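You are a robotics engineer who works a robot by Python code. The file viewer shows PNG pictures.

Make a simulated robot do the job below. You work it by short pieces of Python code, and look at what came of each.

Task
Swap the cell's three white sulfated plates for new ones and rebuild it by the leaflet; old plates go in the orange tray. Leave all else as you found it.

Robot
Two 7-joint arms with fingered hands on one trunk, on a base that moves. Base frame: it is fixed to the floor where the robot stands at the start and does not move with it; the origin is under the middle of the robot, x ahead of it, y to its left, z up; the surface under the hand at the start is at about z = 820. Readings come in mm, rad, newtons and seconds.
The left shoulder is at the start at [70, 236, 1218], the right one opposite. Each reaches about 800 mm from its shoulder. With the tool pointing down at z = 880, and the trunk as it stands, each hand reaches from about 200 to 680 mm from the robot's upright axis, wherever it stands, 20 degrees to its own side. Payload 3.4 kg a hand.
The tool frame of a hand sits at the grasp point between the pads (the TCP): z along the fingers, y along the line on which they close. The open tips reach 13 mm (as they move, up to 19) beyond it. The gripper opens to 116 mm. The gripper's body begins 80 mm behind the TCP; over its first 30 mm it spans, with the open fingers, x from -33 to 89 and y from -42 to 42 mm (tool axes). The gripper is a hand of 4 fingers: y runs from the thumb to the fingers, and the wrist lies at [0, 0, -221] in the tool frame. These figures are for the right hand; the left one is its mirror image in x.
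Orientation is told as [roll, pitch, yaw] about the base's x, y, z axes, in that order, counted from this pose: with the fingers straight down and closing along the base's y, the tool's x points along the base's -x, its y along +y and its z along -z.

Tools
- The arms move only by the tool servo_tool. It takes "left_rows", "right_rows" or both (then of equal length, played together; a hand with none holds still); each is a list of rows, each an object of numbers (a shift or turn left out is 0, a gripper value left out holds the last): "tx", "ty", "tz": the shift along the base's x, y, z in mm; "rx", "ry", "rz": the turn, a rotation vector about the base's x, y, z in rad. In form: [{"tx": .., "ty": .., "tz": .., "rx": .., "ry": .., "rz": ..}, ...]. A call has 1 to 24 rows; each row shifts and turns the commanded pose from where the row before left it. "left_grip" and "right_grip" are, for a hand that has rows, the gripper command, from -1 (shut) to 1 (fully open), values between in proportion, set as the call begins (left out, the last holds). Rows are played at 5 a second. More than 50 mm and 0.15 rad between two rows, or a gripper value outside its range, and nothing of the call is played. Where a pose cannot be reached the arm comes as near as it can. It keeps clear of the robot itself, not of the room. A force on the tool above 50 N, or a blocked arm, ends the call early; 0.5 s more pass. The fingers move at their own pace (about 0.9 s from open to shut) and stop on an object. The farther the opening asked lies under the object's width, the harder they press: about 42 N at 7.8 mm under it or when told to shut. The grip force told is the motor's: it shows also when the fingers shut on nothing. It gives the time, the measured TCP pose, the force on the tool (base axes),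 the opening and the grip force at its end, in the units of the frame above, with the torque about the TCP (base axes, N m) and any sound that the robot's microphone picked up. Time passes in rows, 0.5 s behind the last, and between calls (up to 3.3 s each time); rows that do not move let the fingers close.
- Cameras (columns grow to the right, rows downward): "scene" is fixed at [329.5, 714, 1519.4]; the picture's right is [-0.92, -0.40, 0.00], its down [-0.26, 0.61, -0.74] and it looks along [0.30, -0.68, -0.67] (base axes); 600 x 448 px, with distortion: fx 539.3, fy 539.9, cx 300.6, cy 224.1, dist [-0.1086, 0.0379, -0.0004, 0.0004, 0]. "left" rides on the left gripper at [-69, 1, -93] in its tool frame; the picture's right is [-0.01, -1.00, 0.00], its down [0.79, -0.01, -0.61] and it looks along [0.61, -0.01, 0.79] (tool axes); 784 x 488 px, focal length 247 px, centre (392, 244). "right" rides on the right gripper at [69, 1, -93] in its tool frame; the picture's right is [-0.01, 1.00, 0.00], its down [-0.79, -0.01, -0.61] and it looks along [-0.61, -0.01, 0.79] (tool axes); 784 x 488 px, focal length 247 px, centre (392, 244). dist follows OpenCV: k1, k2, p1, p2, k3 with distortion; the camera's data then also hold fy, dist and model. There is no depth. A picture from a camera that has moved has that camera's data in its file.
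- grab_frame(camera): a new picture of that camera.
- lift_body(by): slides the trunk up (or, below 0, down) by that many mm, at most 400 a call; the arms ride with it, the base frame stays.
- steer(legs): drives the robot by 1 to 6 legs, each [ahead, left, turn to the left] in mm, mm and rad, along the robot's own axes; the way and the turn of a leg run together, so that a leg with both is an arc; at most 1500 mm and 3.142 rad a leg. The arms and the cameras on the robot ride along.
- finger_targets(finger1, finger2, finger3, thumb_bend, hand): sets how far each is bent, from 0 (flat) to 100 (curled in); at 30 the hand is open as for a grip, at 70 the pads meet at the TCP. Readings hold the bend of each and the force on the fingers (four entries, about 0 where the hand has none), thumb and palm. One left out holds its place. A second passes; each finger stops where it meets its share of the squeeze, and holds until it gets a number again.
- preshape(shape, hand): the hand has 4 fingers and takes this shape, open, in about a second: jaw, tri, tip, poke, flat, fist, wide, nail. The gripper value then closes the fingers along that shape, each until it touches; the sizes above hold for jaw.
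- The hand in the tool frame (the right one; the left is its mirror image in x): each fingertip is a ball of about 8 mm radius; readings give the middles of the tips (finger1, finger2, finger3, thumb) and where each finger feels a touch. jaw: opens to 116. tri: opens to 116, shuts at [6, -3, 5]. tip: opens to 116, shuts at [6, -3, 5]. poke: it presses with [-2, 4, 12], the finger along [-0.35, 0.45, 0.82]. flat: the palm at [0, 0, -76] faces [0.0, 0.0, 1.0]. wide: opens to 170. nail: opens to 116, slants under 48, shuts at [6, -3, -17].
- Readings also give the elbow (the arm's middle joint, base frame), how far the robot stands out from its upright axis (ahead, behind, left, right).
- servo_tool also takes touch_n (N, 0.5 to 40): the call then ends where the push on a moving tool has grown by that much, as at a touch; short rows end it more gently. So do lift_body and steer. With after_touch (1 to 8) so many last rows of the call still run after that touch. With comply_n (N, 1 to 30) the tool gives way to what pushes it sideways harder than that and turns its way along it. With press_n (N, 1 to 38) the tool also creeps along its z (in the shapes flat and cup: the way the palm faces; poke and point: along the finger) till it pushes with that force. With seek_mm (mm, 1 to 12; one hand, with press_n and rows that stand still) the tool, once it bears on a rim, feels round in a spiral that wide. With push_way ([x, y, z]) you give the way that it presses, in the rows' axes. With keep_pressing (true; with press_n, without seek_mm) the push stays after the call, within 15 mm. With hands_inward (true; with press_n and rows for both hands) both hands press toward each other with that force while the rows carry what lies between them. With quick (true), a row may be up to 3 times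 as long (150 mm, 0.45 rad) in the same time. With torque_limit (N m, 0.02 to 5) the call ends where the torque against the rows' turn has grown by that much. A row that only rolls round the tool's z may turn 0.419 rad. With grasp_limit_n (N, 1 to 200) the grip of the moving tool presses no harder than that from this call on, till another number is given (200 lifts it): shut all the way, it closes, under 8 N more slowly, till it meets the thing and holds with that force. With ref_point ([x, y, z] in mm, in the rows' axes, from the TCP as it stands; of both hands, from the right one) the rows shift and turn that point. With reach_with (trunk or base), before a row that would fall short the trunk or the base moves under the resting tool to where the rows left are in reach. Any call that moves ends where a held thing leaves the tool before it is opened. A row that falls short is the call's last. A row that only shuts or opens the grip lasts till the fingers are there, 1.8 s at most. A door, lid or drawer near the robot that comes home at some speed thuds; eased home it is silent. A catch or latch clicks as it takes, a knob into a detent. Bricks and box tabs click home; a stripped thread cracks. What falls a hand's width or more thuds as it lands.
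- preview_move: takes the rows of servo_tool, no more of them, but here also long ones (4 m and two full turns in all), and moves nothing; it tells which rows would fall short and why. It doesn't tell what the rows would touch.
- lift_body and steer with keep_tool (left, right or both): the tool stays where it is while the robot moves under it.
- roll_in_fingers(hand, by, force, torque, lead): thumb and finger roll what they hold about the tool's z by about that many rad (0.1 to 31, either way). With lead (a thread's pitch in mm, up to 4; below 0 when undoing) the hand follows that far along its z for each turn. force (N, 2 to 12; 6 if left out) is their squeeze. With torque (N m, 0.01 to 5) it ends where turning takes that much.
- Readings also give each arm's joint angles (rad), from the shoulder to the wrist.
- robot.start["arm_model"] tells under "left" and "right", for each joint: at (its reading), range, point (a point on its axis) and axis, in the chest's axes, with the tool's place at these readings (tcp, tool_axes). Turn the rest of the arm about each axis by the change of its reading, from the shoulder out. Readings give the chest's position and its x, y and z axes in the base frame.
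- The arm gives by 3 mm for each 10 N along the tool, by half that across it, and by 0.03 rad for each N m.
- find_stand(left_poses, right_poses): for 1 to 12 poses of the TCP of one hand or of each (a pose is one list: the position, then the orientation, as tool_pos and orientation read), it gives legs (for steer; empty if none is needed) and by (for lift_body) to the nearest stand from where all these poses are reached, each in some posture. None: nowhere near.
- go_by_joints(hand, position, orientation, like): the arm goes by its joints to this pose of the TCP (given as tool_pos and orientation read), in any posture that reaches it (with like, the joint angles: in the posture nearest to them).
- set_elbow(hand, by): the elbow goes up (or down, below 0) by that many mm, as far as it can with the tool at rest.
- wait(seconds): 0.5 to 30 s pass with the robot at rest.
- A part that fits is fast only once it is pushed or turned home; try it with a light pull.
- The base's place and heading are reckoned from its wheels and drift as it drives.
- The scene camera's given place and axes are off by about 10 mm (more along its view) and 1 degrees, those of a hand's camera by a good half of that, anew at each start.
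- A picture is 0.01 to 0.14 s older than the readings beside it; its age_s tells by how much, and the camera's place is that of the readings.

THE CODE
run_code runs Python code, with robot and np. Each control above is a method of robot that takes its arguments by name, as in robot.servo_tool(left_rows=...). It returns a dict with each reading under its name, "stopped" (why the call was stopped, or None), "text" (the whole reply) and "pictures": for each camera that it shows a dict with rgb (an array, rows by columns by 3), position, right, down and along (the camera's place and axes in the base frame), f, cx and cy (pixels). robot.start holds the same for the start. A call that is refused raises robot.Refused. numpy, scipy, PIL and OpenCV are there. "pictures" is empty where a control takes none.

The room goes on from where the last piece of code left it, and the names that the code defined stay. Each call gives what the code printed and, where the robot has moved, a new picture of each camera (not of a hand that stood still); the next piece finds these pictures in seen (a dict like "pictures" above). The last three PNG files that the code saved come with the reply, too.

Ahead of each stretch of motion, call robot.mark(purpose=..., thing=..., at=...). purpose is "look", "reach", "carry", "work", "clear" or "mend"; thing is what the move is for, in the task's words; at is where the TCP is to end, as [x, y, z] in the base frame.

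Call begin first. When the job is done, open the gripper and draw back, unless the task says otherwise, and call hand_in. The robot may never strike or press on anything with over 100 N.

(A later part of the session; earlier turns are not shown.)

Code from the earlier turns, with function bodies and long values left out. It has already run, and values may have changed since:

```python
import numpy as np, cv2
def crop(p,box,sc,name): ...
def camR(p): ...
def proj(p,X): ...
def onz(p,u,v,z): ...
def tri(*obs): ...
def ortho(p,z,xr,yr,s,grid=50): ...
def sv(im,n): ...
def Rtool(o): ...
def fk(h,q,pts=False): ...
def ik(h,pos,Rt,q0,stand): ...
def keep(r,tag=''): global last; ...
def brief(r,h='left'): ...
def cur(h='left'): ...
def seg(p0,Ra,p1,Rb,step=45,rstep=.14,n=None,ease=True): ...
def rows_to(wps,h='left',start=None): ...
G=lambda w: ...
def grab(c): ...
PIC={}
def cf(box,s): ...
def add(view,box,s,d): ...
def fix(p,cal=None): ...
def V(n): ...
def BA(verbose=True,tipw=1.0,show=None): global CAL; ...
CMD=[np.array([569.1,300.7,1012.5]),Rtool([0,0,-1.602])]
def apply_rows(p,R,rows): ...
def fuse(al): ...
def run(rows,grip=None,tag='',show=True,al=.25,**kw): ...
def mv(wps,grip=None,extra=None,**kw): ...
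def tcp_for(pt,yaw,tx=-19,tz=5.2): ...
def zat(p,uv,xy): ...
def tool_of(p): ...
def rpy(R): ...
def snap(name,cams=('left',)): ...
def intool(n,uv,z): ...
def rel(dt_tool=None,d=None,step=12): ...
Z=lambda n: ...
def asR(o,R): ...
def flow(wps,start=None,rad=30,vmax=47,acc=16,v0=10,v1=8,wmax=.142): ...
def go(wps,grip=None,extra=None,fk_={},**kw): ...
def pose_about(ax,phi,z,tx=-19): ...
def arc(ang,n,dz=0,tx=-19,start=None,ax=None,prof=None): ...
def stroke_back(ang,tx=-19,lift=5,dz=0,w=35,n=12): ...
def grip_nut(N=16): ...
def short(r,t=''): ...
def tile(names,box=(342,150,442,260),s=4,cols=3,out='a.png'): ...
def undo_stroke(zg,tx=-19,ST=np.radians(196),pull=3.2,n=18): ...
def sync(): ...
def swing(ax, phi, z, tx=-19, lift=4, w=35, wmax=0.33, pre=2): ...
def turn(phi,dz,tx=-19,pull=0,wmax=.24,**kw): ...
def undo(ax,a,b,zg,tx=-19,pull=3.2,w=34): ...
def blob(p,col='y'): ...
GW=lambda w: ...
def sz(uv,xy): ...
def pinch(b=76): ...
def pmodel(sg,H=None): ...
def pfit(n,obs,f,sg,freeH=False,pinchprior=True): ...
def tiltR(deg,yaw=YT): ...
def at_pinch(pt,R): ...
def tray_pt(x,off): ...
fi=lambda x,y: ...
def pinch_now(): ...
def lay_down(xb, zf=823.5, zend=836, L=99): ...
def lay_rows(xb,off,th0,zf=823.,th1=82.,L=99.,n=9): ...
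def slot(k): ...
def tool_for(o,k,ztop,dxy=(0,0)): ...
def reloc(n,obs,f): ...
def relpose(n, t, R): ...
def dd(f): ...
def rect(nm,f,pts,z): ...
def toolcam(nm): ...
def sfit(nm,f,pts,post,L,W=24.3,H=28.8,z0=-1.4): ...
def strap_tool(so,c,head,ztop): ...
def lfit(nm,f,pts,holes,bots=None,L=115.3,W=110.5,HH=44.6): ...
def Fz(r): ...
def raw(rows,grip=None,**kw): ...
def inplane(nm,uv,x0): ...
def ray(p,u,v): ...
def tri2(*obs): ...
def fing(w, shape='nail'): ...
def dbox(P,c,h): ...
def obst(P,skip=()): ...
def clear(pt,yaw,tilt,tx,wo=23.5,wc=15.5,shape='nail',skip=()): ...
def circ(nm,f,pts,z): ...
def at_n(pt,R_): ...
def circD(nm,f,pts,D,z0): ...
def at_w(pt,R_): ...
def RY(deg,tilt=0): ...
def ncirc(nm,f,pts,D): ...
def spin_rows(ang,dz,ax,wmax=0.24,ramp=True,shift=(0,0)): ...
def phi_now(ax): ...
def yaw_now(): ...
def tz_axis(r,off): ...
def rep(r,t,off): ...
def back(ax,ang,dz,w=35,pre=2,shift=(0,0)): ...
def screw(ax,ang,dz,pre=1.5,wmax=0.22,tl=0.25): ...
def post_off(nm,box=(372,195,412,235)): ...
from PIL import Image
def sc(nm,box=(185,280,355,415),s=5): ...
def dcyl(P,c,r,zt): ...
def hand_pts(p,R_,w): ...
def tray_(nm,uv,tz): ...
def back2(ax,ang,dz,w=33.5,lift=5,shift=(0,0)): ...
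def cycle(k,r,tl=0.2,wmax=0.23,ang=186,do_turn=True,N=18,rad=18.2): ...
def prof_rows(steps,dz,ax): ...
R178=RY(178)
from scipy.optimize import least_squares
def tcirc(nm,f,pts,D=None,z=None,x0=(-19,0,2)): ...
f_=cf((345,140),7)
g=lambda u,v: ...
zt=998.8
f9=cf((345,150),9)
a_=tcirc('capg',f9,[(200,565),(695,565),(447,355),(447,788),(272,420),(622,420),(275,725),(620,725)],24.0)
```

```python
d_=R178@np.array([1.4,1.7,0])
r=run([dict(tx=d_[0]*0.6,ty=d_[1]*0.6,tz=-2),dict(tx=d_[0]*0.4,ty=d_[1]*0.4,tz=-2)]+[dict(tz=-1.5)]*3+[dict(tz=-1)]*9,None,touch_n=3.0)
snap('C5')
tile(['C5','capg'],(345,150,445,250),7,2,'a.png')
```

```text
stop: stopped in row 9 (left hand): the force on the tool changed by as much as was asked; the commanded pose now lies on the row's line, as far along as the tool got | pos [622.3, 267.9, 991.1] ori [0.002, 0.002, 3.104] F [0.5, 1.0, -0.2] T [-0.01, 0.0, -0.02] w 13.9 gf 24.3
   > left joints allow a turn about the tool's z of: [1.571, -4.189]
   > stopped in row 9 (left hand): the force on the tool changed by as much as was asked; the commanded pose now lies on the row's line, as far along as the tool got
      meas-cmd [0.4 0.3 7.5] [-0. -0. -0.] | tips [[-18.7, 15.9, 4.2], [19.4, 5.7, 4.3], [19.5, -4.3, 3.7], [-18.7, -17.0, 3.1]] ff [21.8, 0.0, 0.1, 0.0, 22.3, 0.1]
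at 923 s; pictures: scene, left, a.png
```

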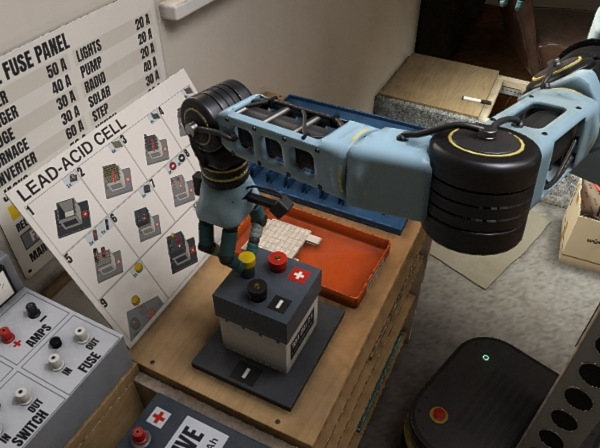

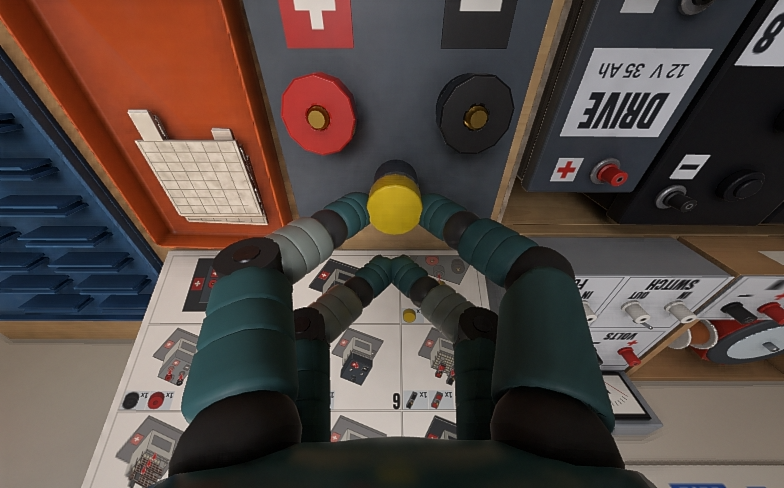

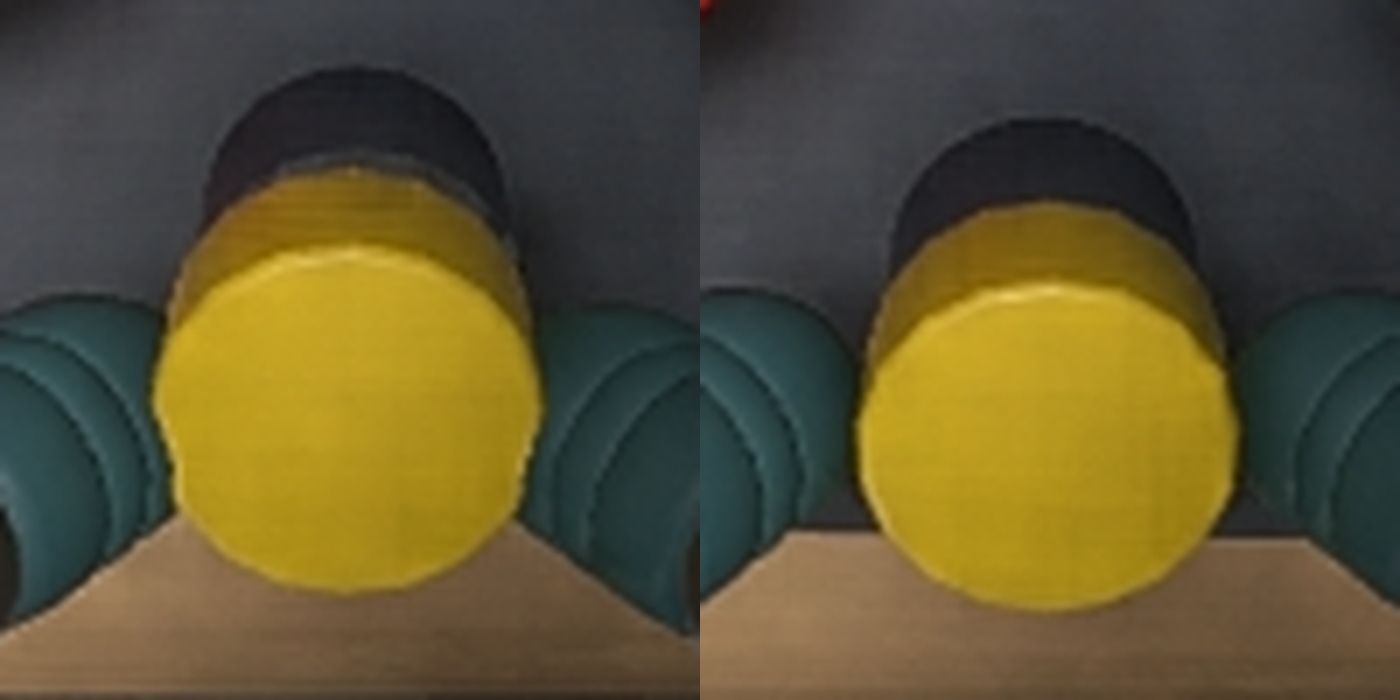

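```python
f_=cf((345,150),7)
a_=tcirc('C5',f_,[(152,400),(545,410),(350,242),(345,593),(210,295),(488,295),(210,543),(482,546)],24.0)
print('bottom edge',tray_('C5',f_(352,167),a_[2]+11.5))
tcirc('C5',f_,[(357,66),(265,97),(450,97),(213,170),(501,170)],z=991.1-960.3)
print(tray_('C5',f_(357,148),991.1-975.5))
print(PIC['C5']['tp'])
```

```text
tool [-20.44  -0.39  -0.17] res 0.15
bottom edge [-32.39  -0.63  11.33]
 tool [-20.88  -1.29  30.8 ] D 22.3 res 0.02
[-31.95  -1.    15.6 ]
[624.   268.73 991.49]
at 923 s; pictures: none, as the robot has not moved
```

```python
robot.mark(purpose="work", thing="yellow cap (press it home)", at=[622,268.5,987])
d_=R178@np.array([-0.1,-0.6,0])
r=run([dict(tx=d_[0],ty=d_[1],tz=-0.5)]+[dict(tz=-0.8)]*14,None,touch_n=14.0)
print([l for l in r['text'].split('\n') if not l.startswith(('left_','right_','chest','trunk','robot x','stands'))])
snap('C6')
tile(['C6','capg'],(345,150,445,250),7,2,'a.png')
```

```text
stop: None | pos [624.1, 267.8, 984.5] ori [0.003, 0.001, 3.102] F [5.5, 2.3, 10.9] T [0.0, 0.2, -0.03] w 14.2 gf 24.5
   > left joints allow a turn about the tool's z of: [1.571, -4.189]
   > heard: snap
      meas-cmd [ 1.9 -0.7  5.1] [-0.  0. -0.] | tips [[-19.7, 15.2, 3.7], [19.4, 5.7, 4.3], [19.5, -4.3, 3.7], [-18.7, -17.0, 3.1]] ff [25.1, 0.0, 0.0, 0.1, 27.0, 0.1]
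['clock: 926.7', "left joints allow a turn about the tool's z of: [1.571, -4.189]", 'heard: snap']
at 927 s; pictures: scene, left, a.png
```

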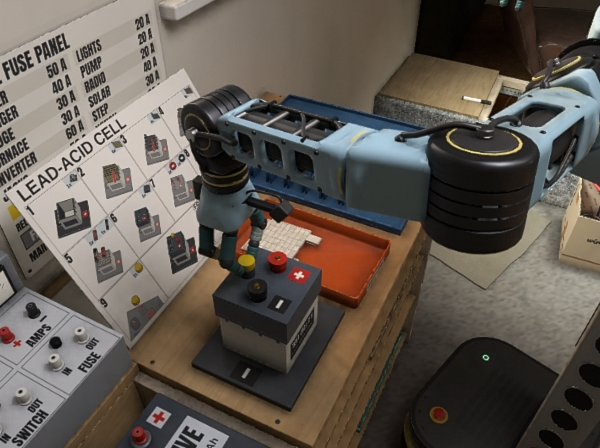

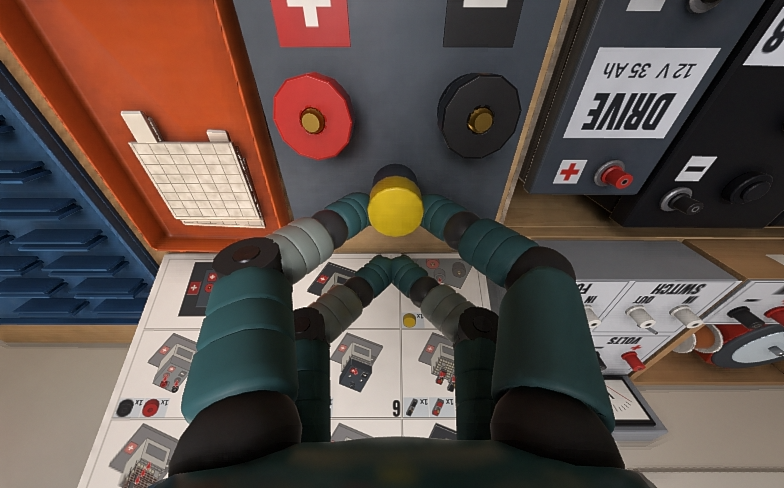

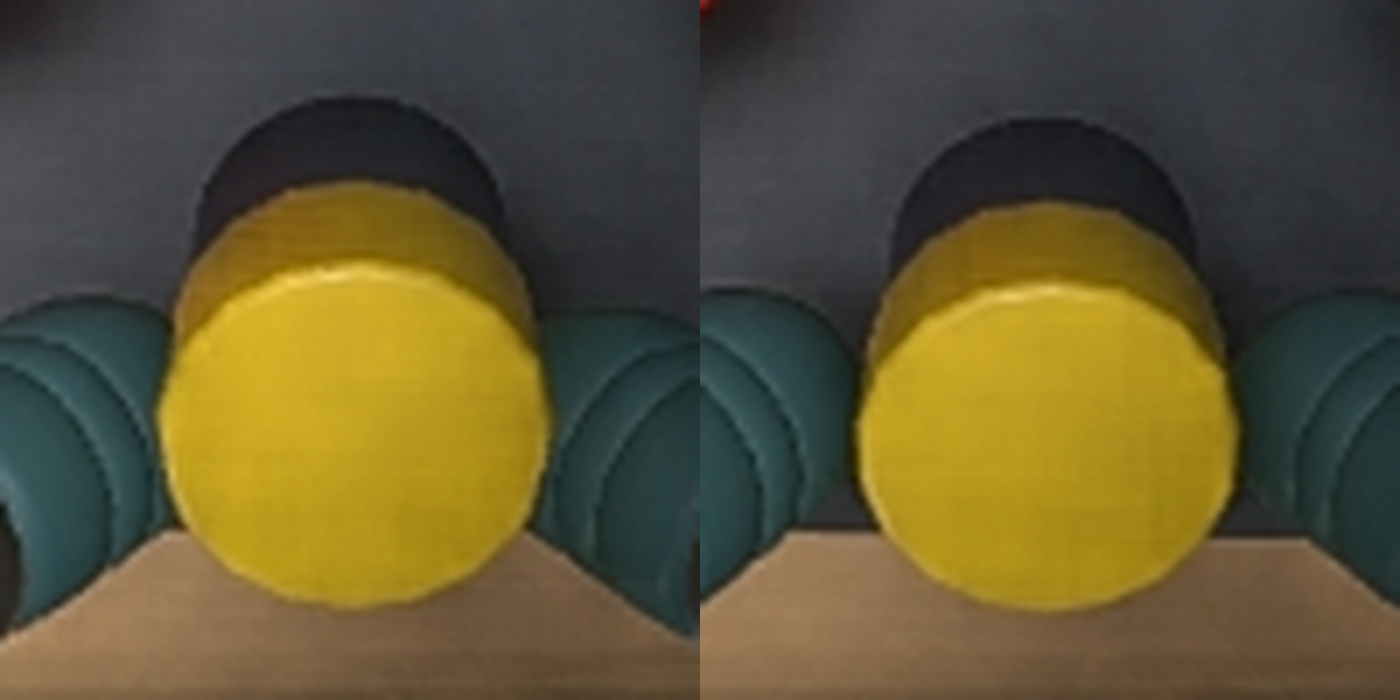

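```python
robot.mark(purpose="work", thing="yellow cap (light pull to check the fit)", at=[622.5,268.5,987.5])
r=raw([dict(tz=1.5)]*3+Z(4)); print(r['left_tool_pos'],r['left_wrist_force'],[l for l in r['text'].split('\n') if 'heard' in l or 'mean' in l])
for i in range(3):
    fz=Fz(r)
    if fz<-1.6: break
    r=raw([dict(tz=float(np.clip((fz+2.2)/2.6,0.3,1.6)))]+Z(4)); print(r['left_tool_pos'],r['left_wrist_force'],[l for l in r['text'].split('\n') if 'heard' in l or 'mean' in l])
    if 'heard' in r['text']: break
snap('C7')
tile(['C7','capg'],(345,150,445,250),7,2,'a.png')
```

```text
None [623.6, 268.2, 986.2] F [4.3, -0.3, 3.0] T [-0.01, 0.06, -0.04] w 14.2 ff [23.8, 0.0, 0.0, 0.1, 25.0, 0.0] []
[623.6, 268.2, 986.2] [4.3, -0.3, 3.0] ['left_mean force: [4.77, 0.84, 2.95]', 'right_mean force: [-0.09, 0.07, -0.1]']
None [623.6, 268.2, 986.4] F [5.5, 0.3, 0.5] T [0.01, 0.0, -0.04] w 14.2 ff [23.6, 0.1, 0.1, 0.0, 24.7, 0.0] []
[623.6, 268.2, 986.4] [5.5, 0.3, 0.5] ['left_mean force: [5.62, 0.56, 0.57]', 'right_mean force: [-0.1, -0.02, -0.25]']
None [623.7, 268.3, 986.6] F [3.6, -0.1, -2.3] T [-0.03, -0.03, -0.04] w 14.2 ff [23.4, 0.0, 0.0, 0.0, 23.5, 0.0] []
[623.7, 268.3, 986.6] [3.6, -0.1, -2.3] ['left_mean force: [3.26, -0.49, -2.11]', 'right_mean force: [0.01, -0.18, -0.04]']
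at 930 s; pictures: scene, a.png
```

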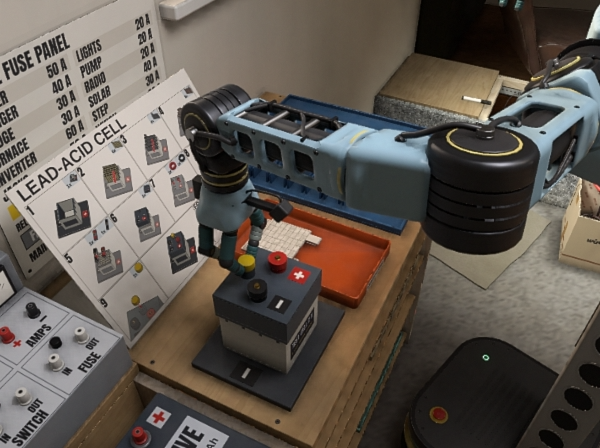

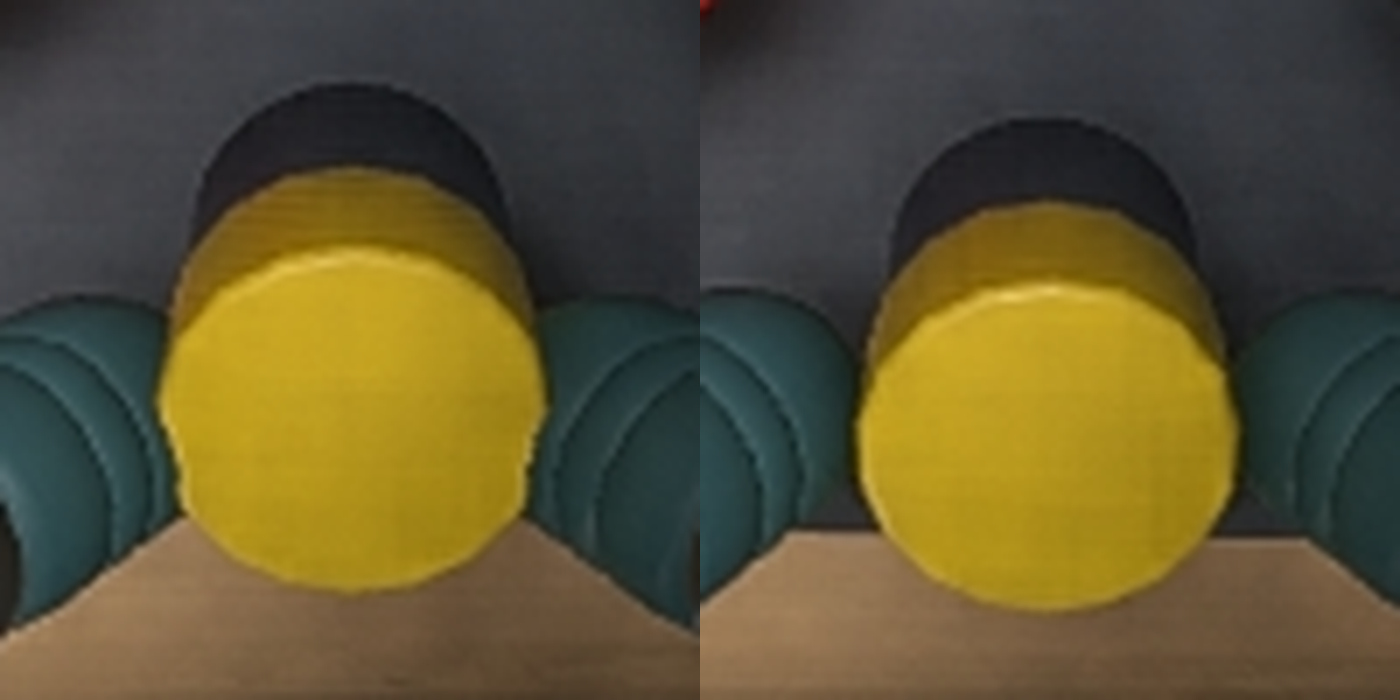

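```python
fuse(1.0)
robot.mark(purpose="clear", thing="yellow cap (the rebuilt cell)", at=[500,290,1130])
r=run([dict(tz=-0.8)]+Z(2),G(44))
p0=CMD[0].copy()
wps=[(p0+np.array([0,0,50.]),R178),(np.array([580,275,1085.]),R178),(np.array([480,290,1135.]),R178)]
r=go(wps,1.0,fk_=dict(rad=25,vmax=36,acc=10,v0=9,v1=7))
snap('F1',('left','scene','right'))
crop(PIC['F1_scene'],(170,170,420,420),4,'a.png')
```

```text
stop: None | pos [622.7, 268.6, 986.5] ori [0.002, 0.002, 3.104] F [-0.1, -0.8, 0.3] T [0.01, 0.01, 0.0] w 45.1 gf 0.0
   > left joints allow a turn about the tool's z of: [1.571, -4.189]
      meas-cmd [-1.   0.3  0.7] [0. 0. 0.] | tips [[-19.4, 29.5, 3.3], [20.0, 30.3, 4.2], [19.1, -30.2, 4.4], [-18.9, -29.8, 3.9]] ff [0.1, 0.0, 0.1, 0.1, 0.1, 0.0]
stop: None | pos [477.6, 290.5, 1135.5] ori [-0.006, 0.003, 3.104] F [-0.4, -0.2, 0.0] T [0.0, 0.0, 0.0] w 115.7 gf 0.1
   > left joints allow a turn about the tool's z of: [1.571, -4.538]
      meas-cmd [-2.4  0.5  0.5] [ 0.01 -0.   -0.  ] | tips [[-18.9, 65.9, 4.5], [18.7, 65.8, 5.4], [18.9, -65.9, 4.2], [-19.2, -65.7, 5.1]] ff [0.0, 0.1, 0.0, 0.0, 0.0, 0.0]
at 935 s; pictures: scene, left, a.png
```

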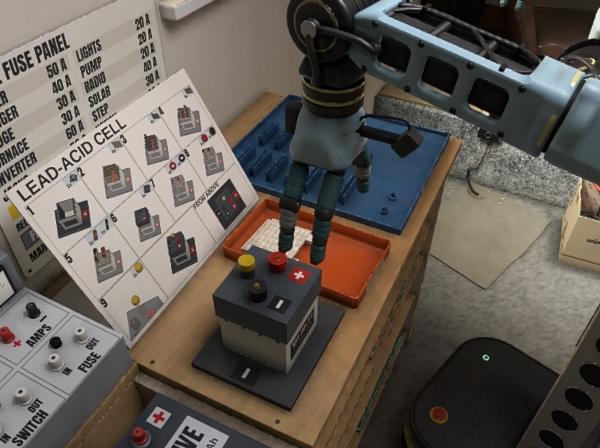

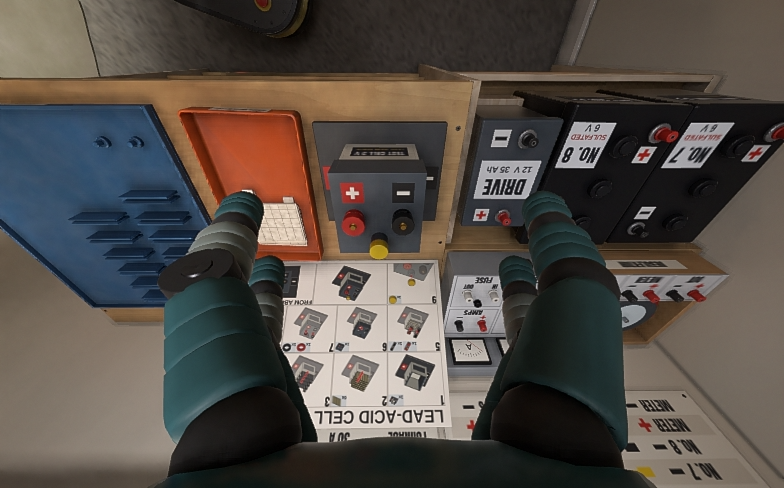

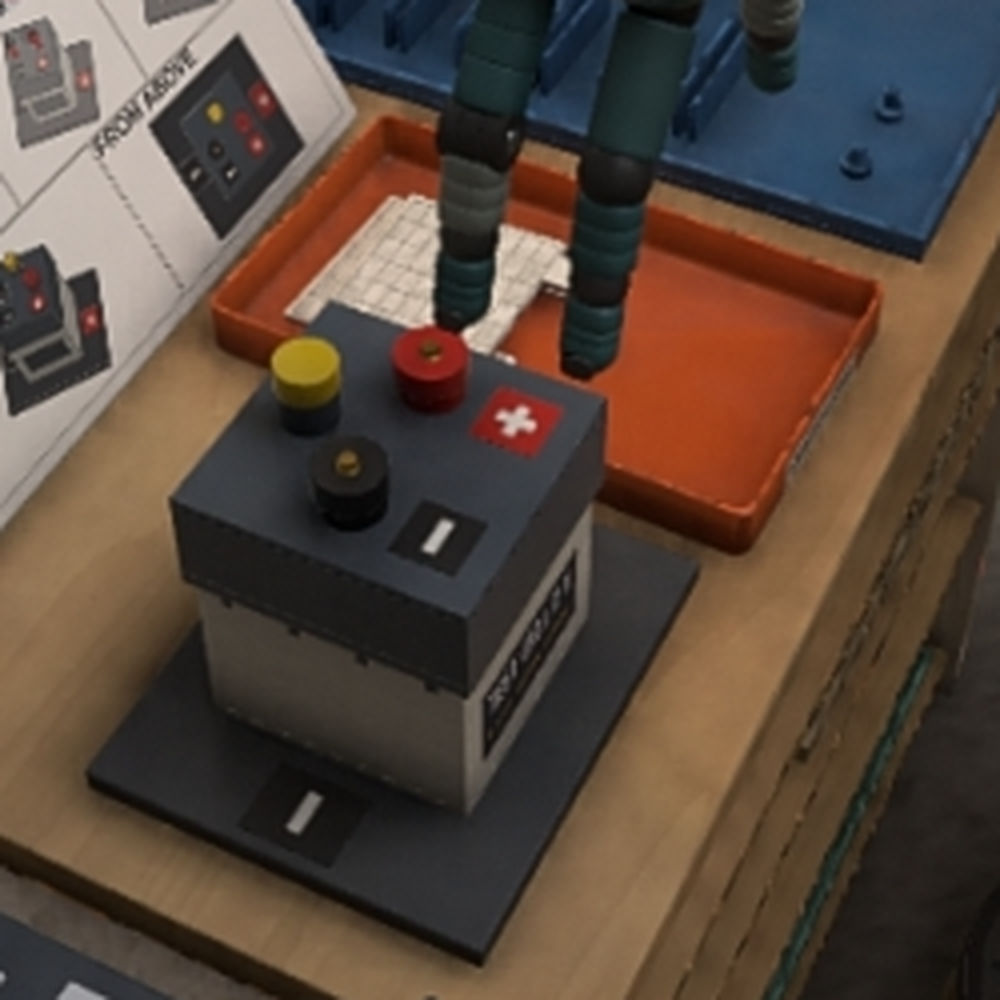

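```python
S0=robot.start['pictures']['scene']['rgb']; S1=PIC['F1_scene']['rgb']
def up(a,box,s): return np.array(Image.fromarray(a[box[1]:box[3],box[0]:box[2]]).resize(((box[2]-box[0])*s,(box[3]-box[1])*s),Image.BICUBIC))
Image.fromarray(np.hstack([up(S0,(0,0,600,448),1),up(S1,(0,0,600,448),1)])).resize((1800,672),Image.BICUBIC).save('a.png')
box=(195,232,345,392)
Image.fromarray(np.hstack([up(S0,box,6),up(S1,box,6)])).save('b.png')
crop(PIC['F1'],(170,95,450,275),5,'c.png')
```

```text
at 935 s; pictures: a.png, b.png, c.png
```

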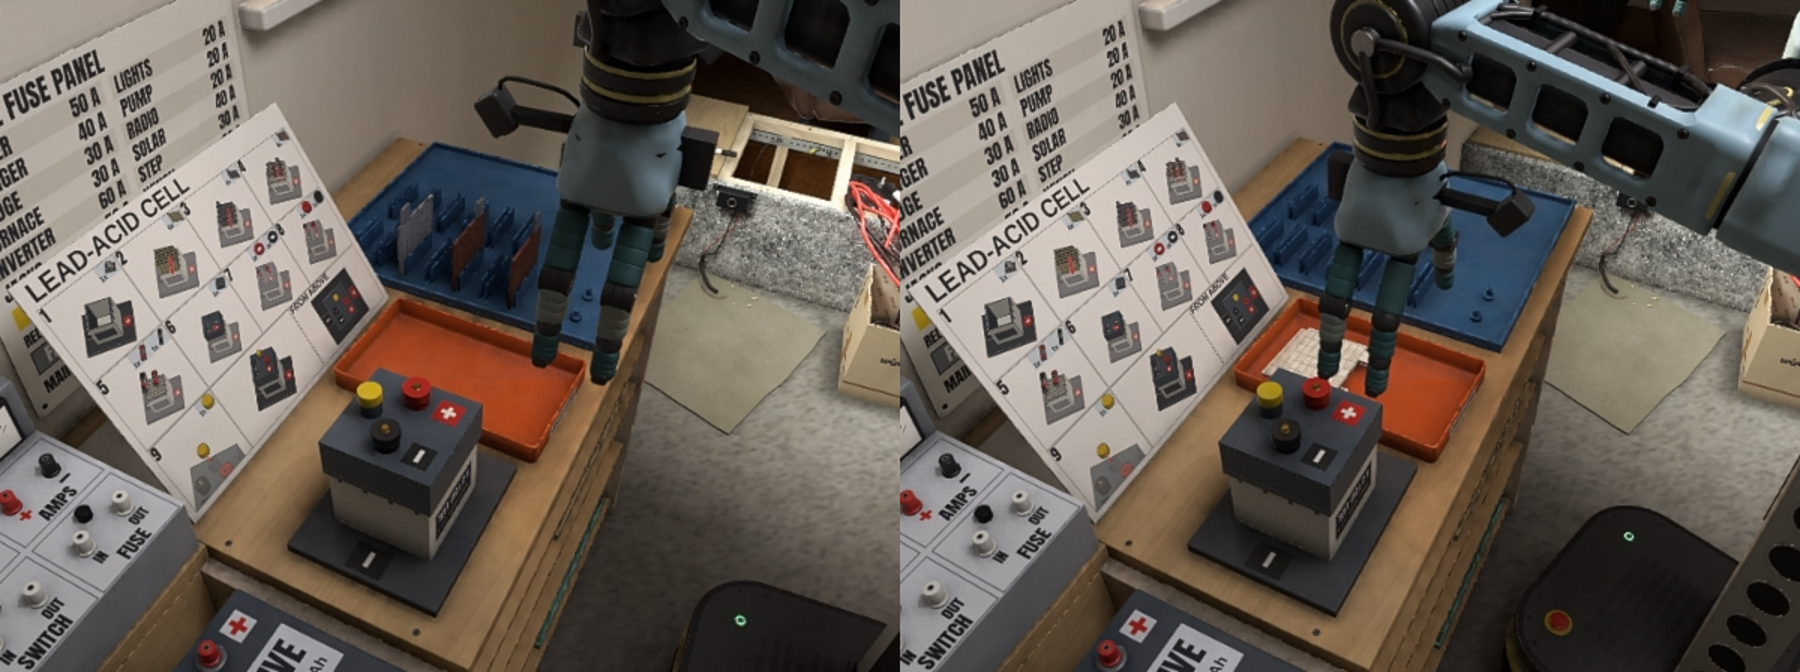

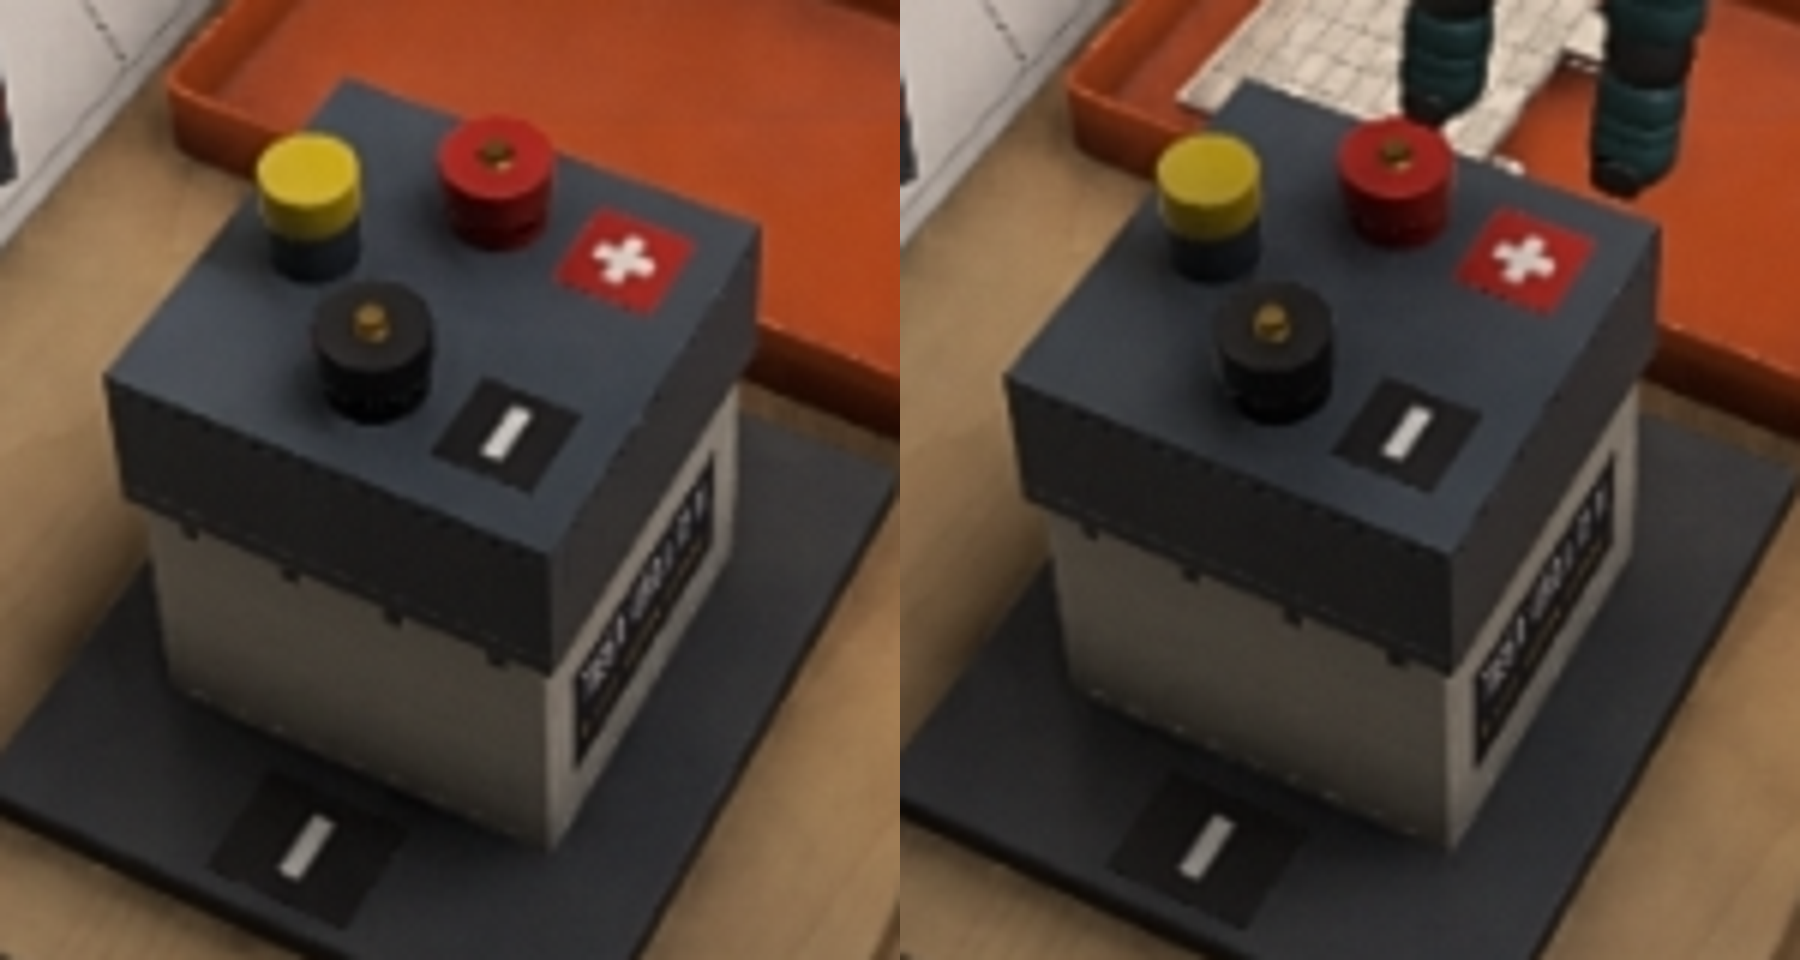

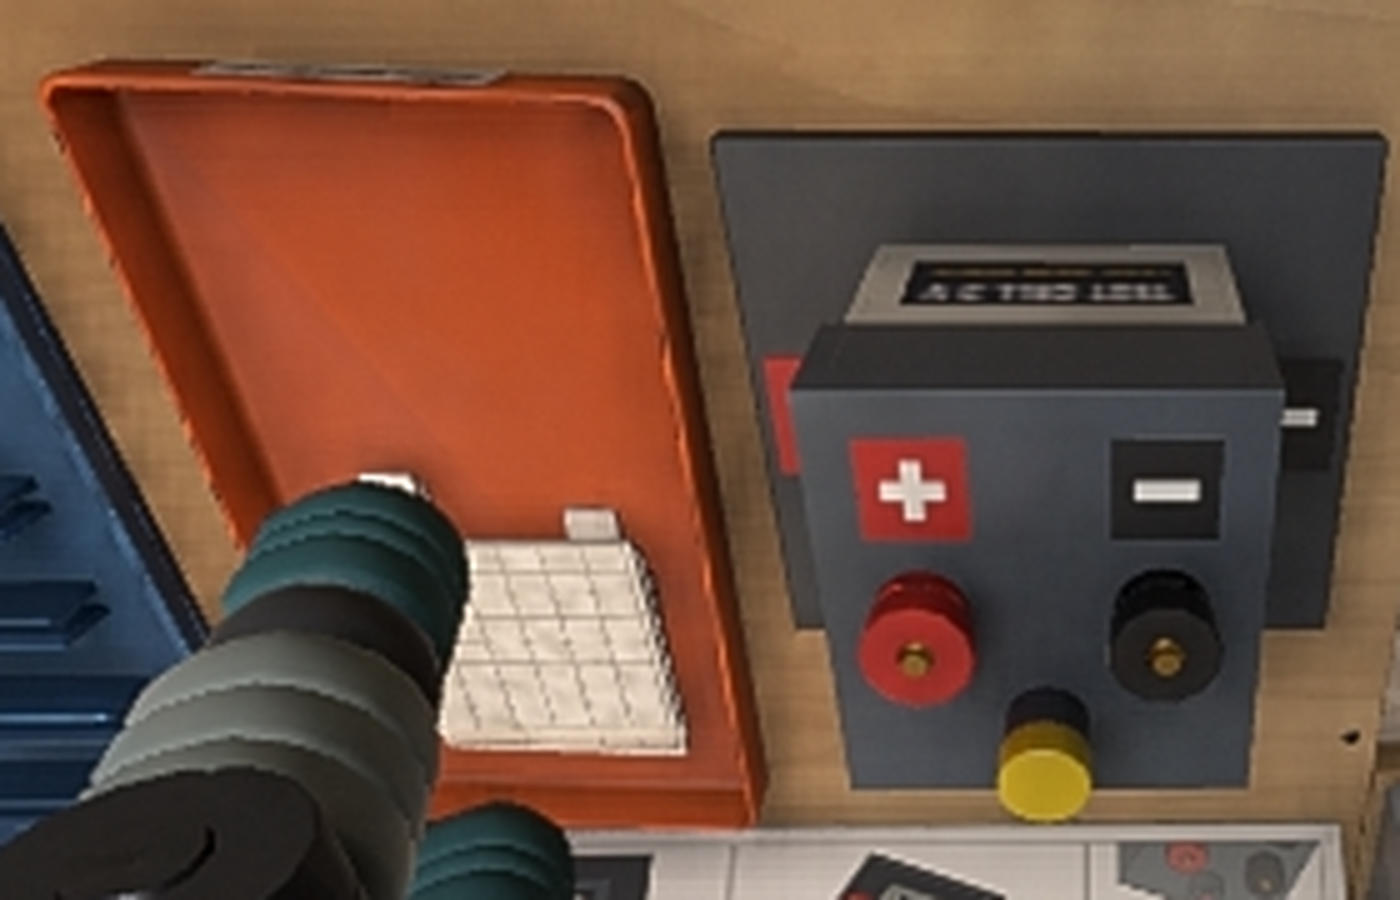

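Request:
hand_in()

```text
Handed in.
```

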